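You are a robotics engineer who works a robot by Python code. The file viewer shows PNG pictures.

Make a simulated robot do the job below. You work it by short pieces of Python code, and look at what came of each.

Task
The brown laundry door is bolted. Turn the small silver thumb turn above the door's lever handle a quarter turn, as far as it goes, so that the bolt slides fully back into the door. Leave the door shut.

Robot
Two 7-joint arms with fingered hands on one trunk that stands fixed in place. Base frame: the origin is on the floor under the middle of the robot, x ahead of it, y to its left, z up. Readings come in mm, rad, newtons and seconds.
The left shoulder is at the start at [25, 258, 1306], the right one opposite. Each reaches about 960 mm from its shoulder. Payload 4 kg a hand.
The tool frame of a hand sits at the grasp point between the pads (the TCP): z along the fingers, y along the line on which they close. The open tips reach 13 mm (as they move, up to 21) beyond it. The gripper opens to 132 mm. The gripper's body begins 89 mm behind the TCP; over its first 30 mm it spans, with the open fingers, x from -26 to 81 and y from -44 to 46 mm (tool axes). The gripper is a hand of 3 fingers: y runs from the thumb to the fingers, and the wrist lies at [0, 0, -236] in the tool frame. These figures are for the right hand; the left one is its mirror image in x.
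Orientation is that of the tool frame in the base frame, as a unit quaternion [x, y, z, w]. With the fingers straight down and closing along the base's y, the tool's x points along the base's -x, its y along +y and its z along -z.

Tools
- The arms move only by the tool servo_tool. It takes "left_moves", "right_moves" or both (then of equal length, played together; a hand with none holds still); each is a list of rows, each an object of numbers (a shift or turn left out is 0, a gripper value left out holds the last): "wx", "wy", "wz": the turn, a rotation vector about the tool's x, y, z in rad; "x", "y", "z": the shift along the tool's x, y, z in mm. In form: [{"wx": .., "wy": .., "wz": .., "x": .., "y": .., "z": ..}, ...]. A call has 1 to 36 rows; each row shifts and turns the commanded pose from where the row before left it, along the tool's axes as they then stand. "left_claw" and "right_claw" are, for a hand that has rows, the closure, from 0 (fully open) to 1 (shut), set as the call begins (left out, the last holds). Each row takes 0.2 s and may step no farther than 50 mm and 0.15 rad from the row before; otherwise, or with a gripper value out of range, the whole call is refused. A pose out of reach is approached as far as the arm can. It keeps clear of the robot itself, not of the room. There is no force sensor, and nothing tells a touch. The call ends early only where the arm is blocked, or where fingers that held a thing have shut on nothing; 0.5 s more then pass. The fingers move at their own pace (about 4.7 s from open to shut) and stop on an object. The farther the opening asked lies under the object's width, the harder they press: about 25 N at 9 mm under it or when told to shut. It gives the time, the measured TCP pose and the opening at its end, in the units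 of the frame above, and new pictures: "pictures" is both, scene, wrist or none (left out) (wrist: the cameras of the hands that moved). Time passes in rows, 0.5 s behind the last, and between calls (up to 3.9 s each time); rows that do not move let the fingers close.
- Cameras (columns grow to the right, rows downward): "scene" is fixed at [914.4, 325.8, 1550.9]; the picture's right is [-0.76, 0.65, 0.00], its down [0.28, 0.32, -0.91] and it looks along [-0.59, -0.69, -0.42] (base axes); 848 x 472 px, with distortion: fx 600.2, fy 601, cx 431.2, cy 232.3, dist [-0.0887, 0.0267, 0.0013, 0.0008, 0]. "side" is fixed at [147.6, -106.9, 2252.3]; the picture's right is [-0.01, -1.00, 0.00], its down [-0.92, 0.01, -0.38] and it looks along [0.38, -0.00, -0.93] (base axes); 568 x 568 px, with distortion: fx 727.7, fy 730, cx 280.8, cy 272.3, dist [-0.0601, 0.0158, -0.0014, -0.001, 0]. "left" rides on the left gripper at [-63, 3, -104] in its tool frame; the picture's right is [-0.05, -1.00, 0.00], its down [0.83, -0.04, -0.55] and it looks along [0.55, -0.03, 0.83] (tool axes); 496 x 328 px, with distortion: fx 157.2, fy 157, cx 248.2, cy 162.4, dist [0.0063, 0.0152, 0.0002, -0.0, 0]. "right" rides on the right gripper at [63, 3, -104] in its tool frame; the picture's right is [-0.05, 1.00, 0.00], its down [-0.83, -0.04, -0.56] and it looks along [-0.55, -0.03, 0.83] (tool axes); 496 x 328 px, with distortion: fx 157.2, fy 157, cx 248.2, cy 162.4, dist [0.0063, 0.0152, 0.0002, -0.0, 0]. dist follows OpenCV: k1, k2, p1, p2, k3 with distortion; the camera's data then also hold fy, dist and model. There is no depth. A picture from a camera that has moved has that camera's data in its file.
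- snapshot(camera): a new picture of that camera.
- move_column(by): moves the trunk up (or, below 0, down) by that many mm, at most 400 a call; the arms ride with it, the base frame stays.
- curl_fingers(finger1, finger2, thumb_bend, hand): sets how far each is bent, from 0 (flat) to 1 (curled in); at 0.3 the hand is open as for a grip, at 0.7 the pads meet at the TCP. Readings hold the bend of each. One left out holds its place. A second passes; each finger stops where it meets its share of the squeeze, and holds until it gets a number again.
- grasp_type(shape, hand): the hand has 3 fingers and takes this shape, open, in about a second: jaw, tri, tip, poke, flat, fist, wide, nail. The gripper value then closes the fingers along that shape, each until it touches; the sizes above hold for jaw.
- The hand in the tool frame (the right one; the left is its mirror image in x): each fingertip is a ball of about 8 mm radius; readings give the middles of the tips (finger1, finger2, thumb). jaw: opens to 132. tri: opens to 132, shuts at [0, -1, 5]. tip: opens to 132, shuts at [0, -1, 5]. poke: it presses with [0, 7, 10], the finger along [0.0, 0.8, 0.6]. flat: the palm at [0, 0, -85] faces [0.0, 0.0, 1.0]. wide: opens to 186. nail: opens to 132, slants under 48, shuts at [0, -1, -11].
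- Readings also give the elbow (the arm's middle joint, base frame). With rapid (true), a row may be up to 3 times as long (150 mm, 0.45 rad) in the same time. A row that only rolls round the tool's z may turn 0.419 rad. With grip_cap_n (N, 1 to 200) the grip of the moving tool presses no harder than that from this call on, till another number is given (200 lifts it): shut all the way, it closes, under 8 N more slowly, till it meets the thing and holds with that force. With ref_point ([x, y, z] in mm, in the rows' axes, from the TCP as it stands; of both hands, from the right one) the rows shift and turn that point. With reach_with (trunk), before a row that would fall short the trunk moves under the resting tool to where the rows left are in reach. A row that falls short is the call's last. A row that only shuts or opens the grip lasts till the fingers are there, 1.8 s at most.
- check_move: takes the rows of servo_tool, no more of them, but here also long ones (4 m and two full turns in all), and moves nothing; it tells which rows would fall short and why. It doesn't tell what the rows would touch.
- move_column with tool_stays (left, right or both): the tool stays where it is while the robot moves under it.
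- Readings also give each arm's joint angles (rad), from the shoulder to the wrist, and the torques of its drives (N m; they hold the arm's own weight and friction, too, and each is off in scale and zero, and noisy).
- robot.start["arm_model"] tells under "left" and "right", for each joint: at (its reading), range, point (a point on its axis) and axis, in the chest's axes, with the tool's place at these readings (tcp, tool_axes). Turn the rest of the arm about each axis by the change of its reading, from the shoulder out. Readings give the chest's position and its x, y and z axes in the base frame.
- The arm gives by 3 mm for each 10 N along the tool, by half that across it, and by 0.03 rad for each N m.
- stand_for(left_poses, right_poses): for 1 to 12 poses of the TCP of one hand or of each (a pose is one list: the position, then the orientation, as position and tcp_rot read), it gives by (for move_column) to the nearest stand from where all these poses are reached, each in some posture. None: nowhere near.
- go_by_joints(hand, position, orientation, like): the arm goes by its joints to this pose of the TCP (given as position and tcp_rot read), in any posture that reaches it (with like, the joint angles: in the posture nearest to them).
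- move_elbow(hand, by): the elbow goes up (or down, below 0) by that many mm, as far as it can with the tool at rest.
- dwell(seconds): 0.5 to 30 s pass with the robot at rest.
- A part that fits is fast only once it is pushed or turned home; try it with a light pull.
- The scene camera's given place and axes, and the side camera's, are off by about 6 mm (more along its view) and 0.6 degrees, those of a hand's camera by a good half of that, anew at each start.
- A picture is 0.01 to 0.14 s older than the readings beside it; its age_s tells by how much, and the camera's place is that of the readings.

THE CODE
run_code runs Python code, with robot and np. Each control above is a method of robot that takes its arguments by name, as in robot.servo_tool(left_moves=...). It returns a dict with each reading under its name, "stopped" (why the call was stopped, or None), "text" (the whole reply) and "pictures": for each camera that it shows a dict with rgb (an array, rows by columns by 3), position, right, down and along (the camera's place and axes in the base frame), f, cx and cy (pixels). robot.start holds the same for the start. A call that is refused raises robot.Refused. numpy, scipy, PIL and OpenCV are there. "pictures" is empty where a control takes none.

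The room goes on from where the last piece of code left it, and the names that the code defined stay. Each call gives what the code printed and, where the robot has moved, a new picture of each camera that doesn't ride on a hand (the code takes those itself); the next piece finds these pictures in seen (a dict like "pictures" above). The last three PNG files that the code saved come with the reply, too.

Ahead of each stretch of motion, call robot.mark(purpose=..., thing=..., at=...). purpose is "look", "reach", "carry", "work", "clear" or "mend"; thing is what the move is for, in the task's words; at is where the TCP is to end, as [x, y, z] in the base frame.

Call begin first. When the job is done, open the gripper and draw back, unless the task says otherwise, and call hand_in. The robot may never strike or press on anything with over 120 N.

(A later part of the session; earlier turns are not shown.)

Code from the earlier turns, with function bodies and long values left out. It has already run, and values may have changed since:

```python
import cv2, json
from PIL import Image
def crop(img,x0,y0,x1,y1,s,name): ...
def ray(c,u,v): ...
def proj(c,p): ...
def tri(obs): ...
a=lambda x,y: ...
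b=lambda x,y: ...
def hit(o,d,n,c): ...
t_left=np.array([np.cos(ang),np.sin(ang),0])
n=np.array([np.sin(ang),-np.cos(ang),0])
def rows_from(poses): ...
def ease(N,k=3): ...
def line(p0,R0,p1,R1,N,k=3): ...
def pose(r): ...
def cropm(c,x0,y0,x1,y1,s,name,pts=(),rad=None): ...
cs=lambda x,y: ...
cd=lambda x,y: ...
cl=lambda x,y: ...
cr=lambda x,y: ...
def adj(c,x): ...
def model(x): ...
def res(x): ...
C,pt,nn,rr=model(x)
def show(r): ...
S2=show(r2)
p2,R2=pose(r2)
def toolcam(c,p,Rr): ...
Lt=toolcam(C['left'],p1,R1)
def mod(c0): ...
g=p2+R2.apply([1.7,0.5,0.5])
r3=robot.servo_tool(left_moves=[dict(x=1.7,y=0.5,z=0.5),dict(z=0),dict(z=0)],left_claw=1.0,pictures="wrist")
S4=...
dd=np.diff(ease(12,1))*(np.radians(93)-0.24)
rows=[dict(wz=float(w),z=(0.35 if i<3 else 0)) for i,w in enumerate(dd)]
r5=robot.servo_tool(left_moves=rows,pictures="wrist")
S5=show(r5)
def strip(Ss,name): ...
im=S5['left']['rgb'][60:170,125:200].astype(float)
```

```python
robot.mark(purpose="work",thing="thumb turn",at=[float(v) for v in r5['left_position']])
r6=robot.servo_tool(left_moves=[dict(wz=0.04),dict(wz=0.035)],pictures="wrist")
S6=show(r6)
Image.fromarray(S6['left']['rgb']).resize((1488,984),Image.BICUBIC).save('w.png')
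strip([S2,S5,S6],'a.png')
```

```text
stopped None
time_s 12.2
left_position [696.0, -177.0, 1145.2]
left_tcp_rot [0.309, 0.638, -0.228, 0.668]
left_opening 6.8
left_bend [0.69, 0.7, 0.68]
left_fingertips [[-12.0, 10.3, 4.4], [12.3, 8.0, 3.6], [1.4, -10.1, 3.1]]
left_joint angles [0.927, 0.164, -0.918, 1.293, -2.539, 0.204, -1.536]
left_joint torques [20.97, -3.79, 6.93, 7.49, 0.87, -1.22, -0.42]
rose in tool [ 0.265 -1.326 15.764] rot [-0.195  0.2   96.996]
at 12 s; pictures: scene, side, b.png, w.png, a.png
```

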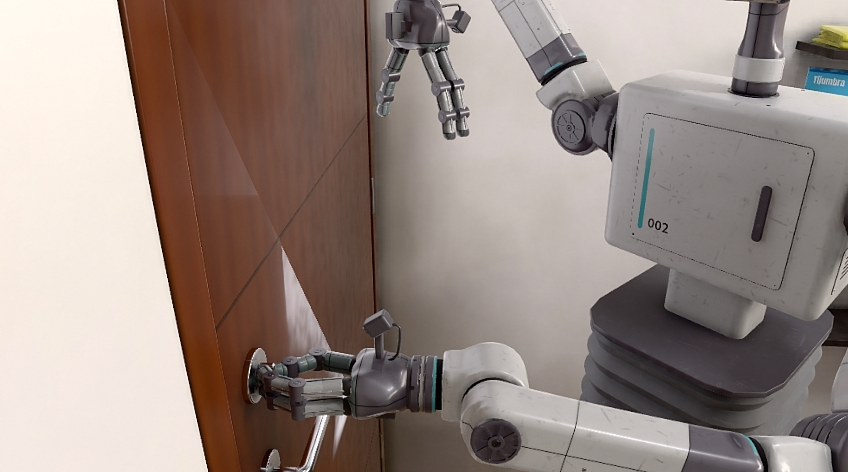

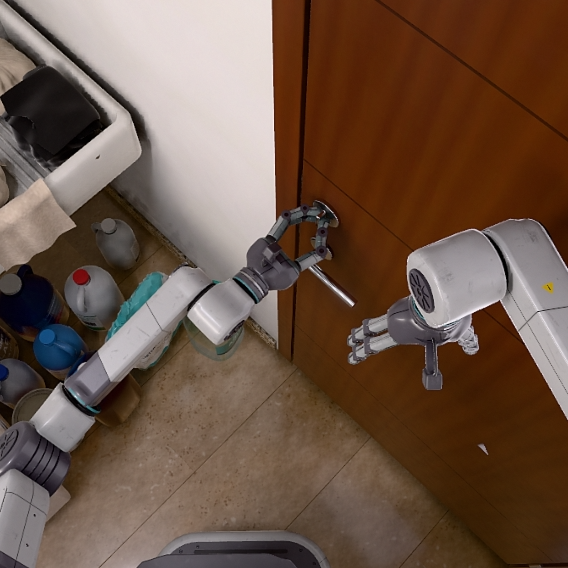

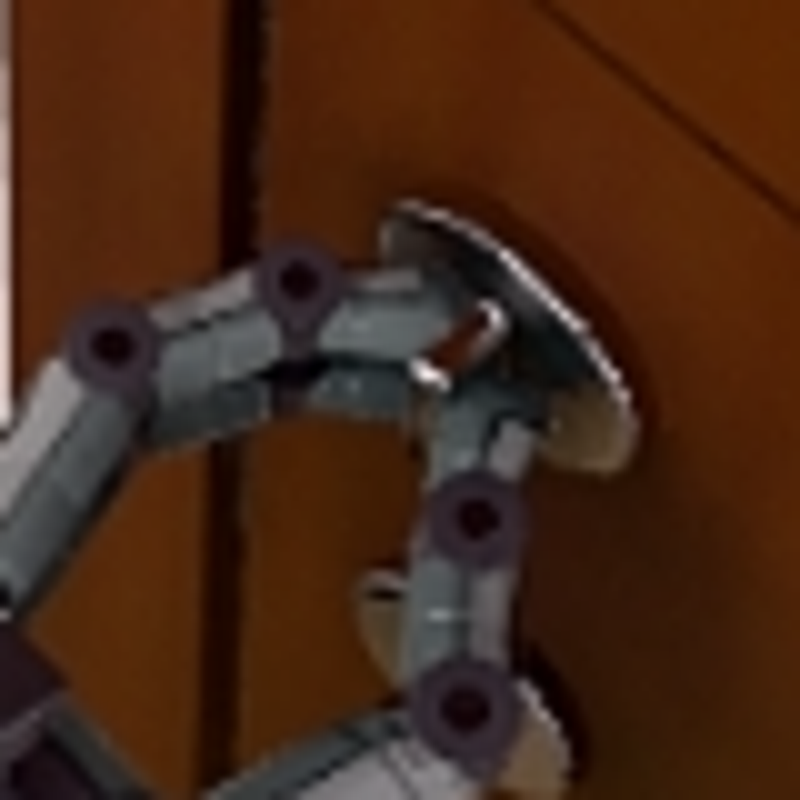

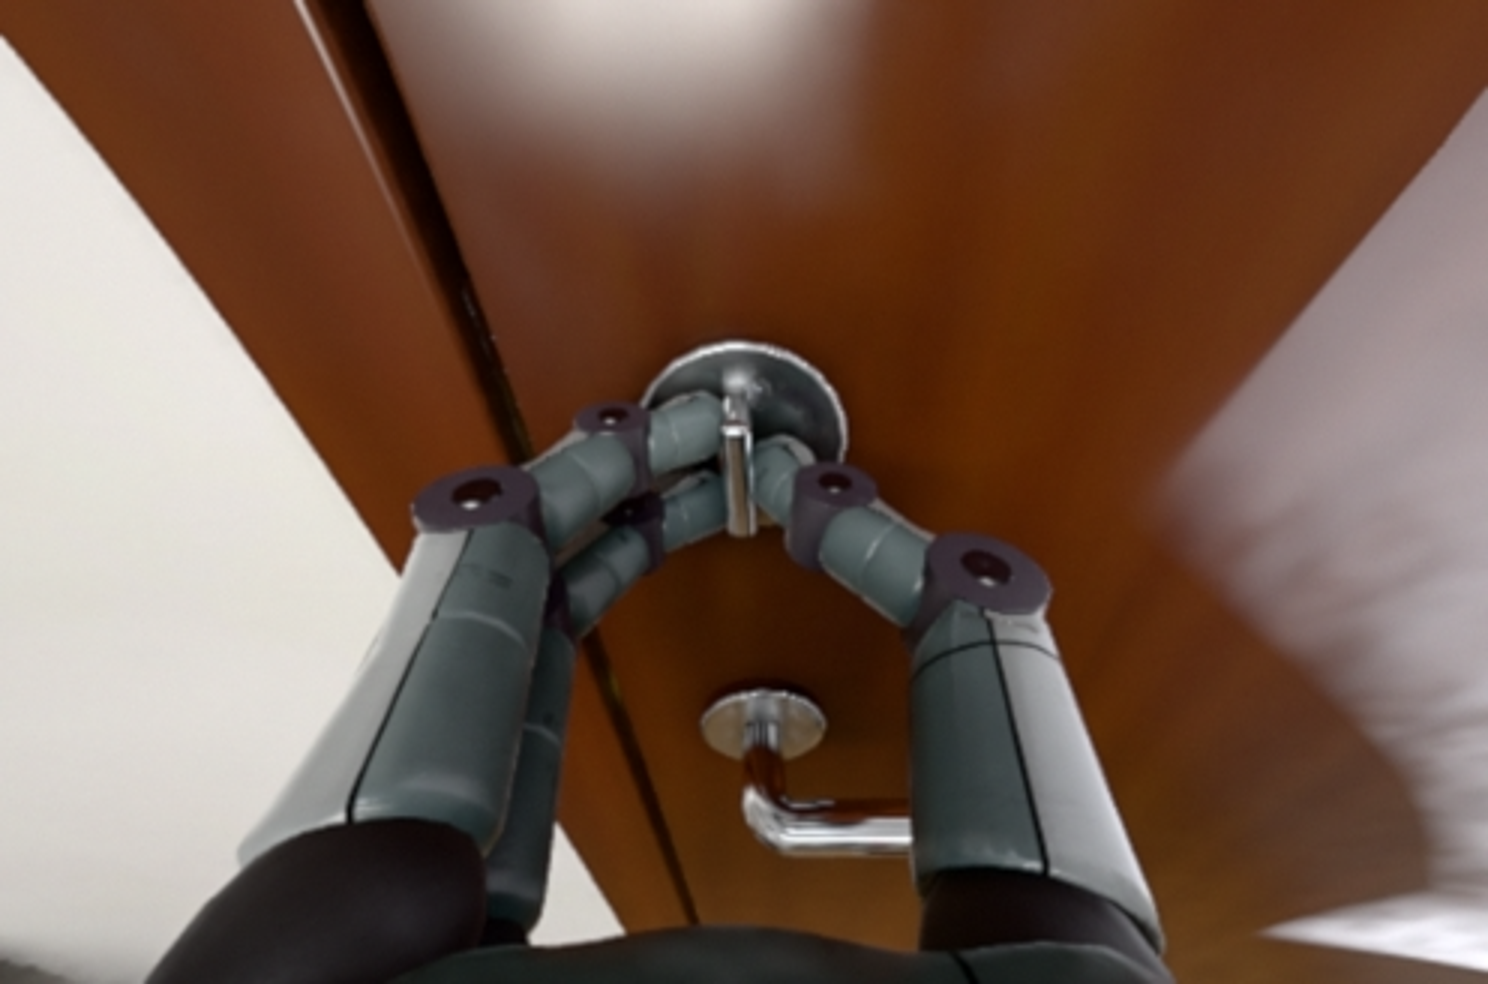

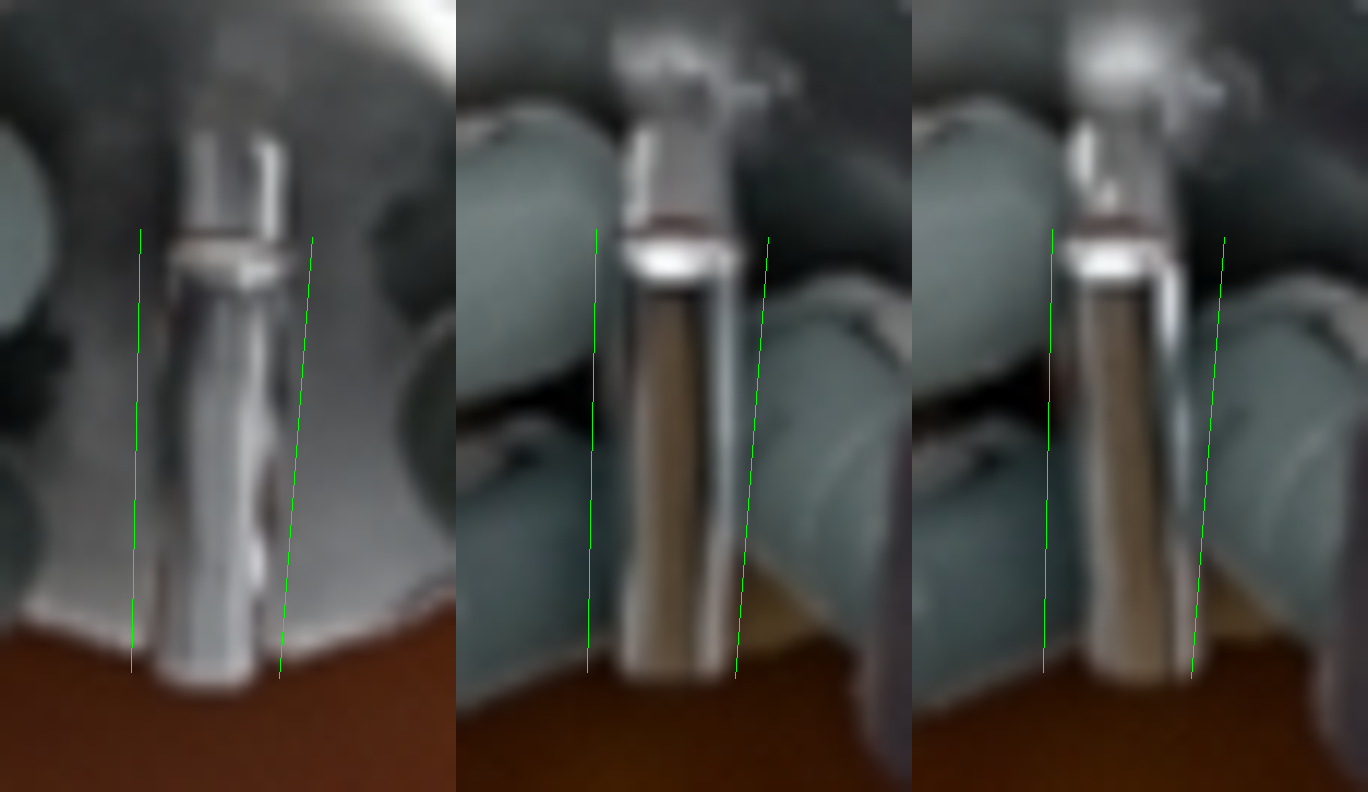

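```python
gp=hit(*ray(C['left'],777/3-.5,180/3-.5),nn,nn@pt['ro']+15)
off=(gp-pt['ro'])@t_left;print('gap offset',off)
p6,R6=pose(r6)
camoff=(S6['left']['position']-pt['ro'])@t_left
side=off-camoff
end=p6-130*n+side*t_left
robot.mark(purpose="clear",thing="thumb turn",at=[float(v) for v in end])
r7=robot.servo_tool(left_moves=[dict(z=0)],left_claw=0.82)
print(r7['left_opening'],r7['stopped'])
assert r7['left_opening']>16
path=[(p6-130*s*n+side*t_left*(max(0,s-0.15)/0.85)**1.8,R6) for s in ease(10,2)]
r8=robot.servo_tool(left_moves=rows_from(path),left_claw=0.3,pictures="wrist")
S8=show(r8)
Image.fromarray(S8['left']['rgb']).resize((1488,984),Image.BICUBIC).save('w.png')
u,v=proj(S8['left'],gp)[0].round().astype(int);print(u,v)
cropm(S8['left'],u-30,v-40,u+70,v+100,8,'b.png')
```

```text
gap offset 65.79522655504572
23.8 None
stopped None
time_s 15.8
left_position [650.6, -35.4, 1146.5]
left_tcp_rot [0.31, 0.637, -0.227, 0.668]
left_opening 89.9
left_bend [0.42, 0.42, 0.43]
left_fingertips [[-11.8, 54.0, 4.8], [11.0, 53.1, 5.7], [-0.2, -54.9, 3.9]]
left_joint angles [0.848, 0.592, -0.93, 1.66, -2.353, 0.176, -1.525]
left_joint torques [18.15, 0.32, 6.78, 5.77, 1.12, -1.05, -0.27]
rose in tool [ -7.569 -69.546 147.663] rot [-0.16   0.214 97.181]
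251 104
at 16 s; pictures: scene, side, a.png, w.png, b.png
```

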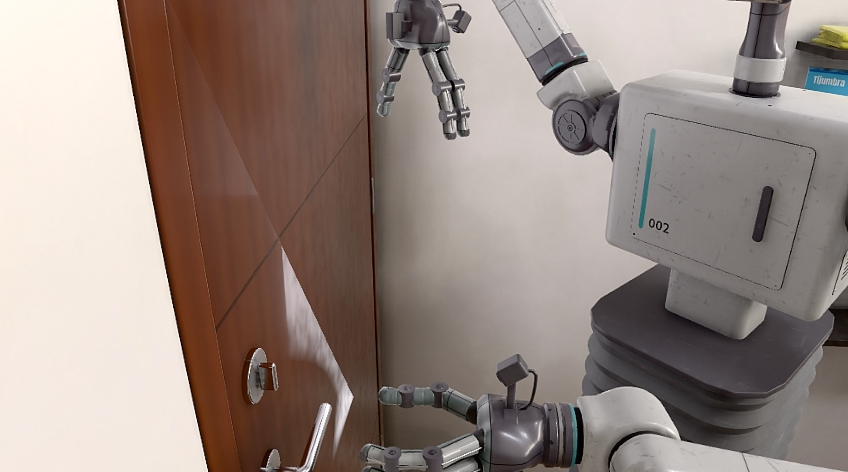

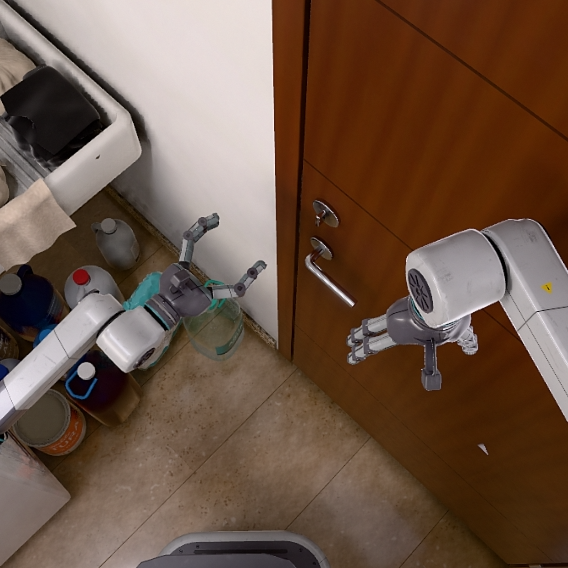

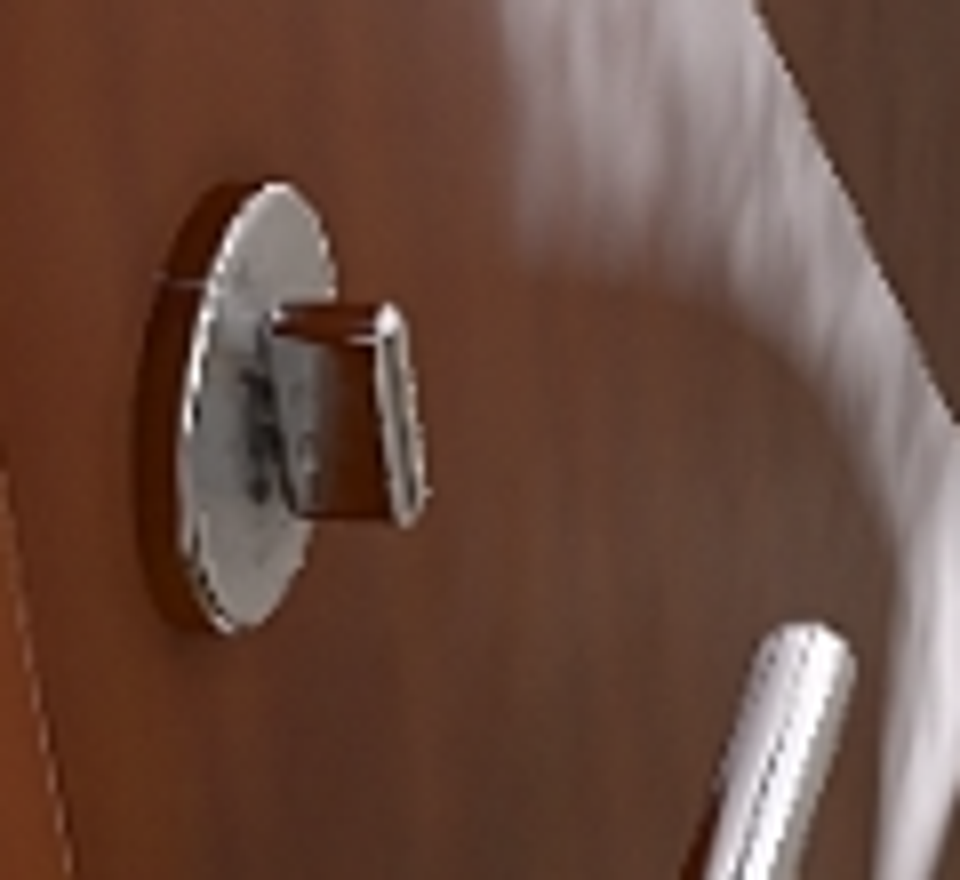

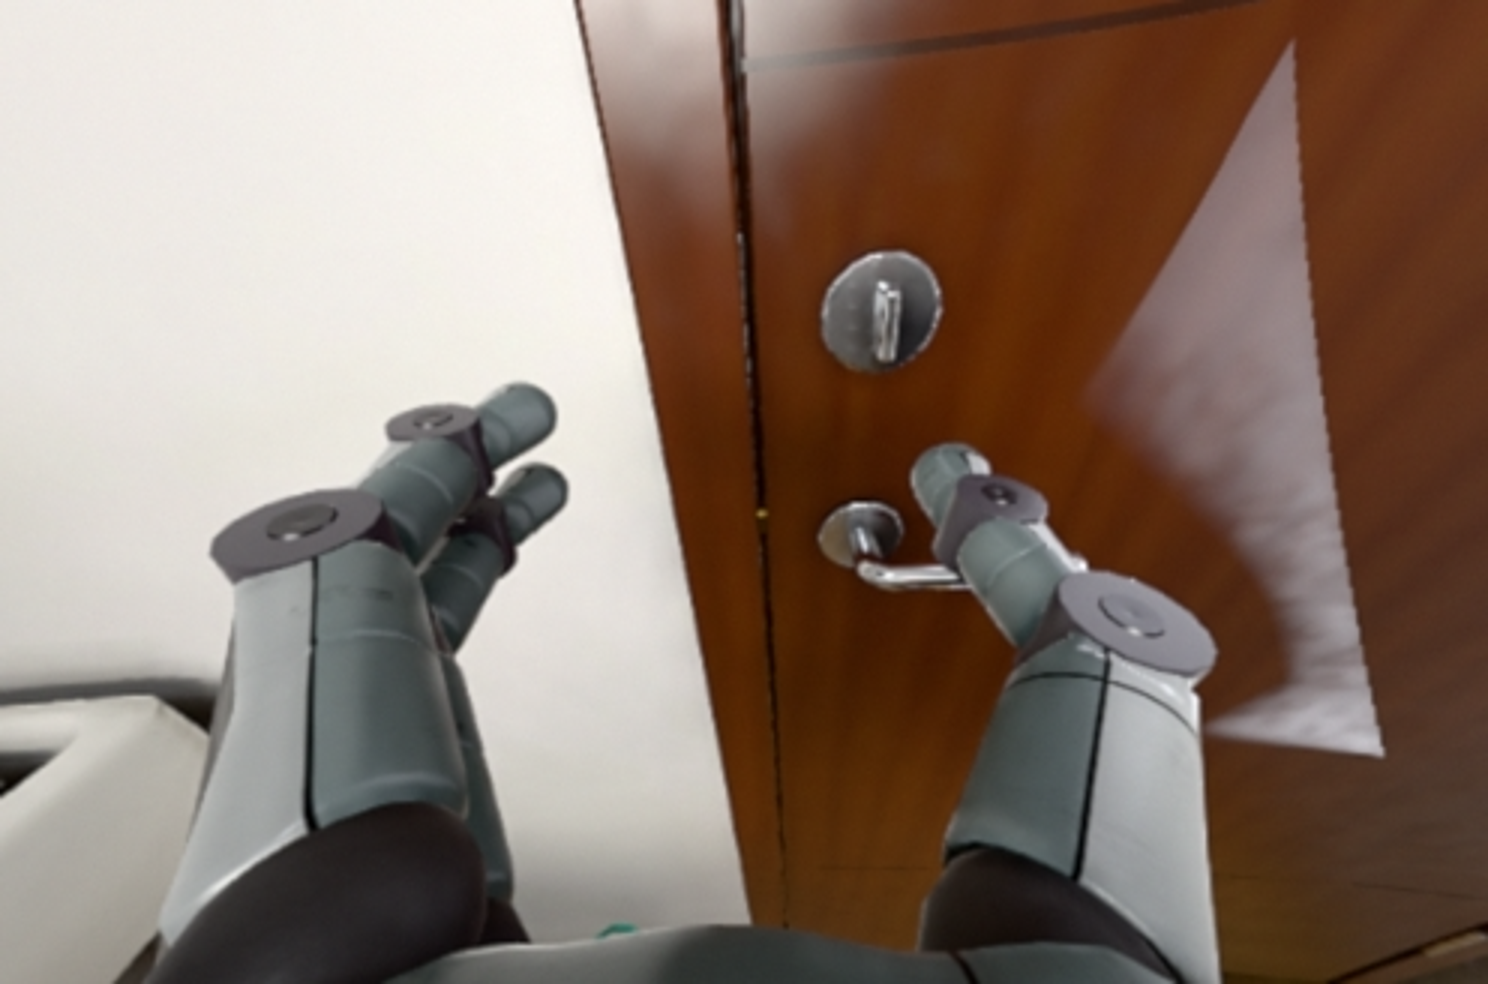

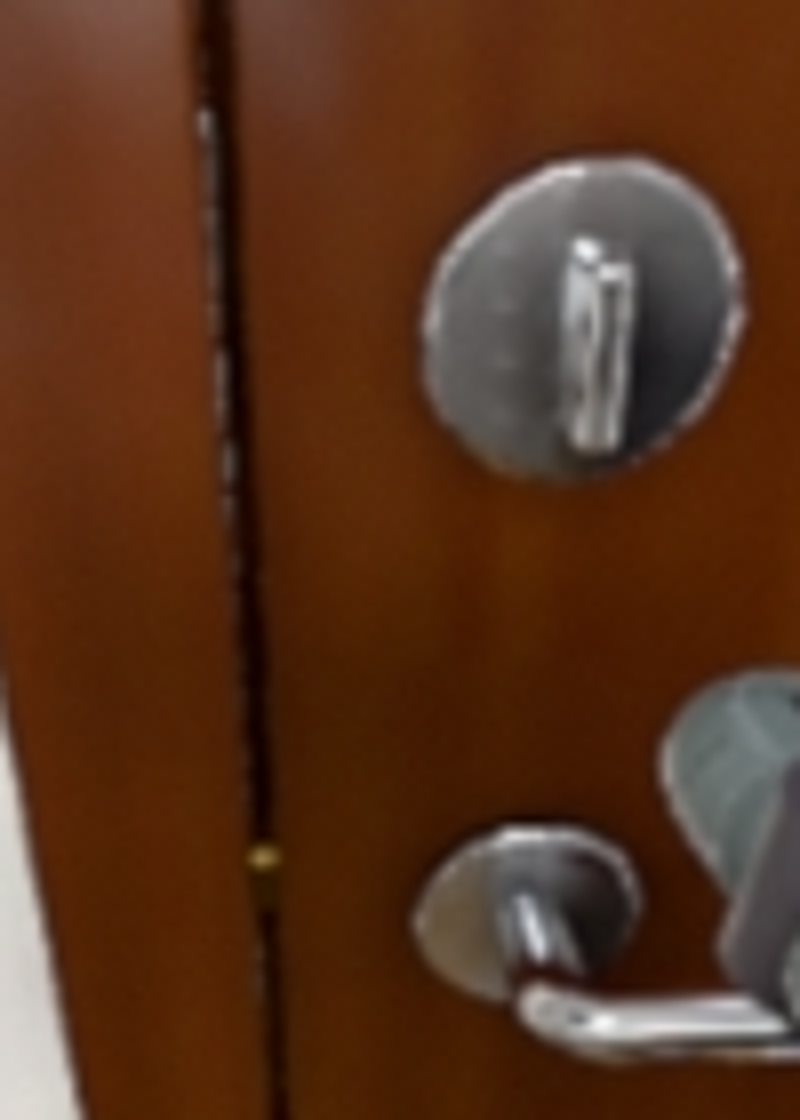

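Request:
hand_in()

```text
Handed in.
```

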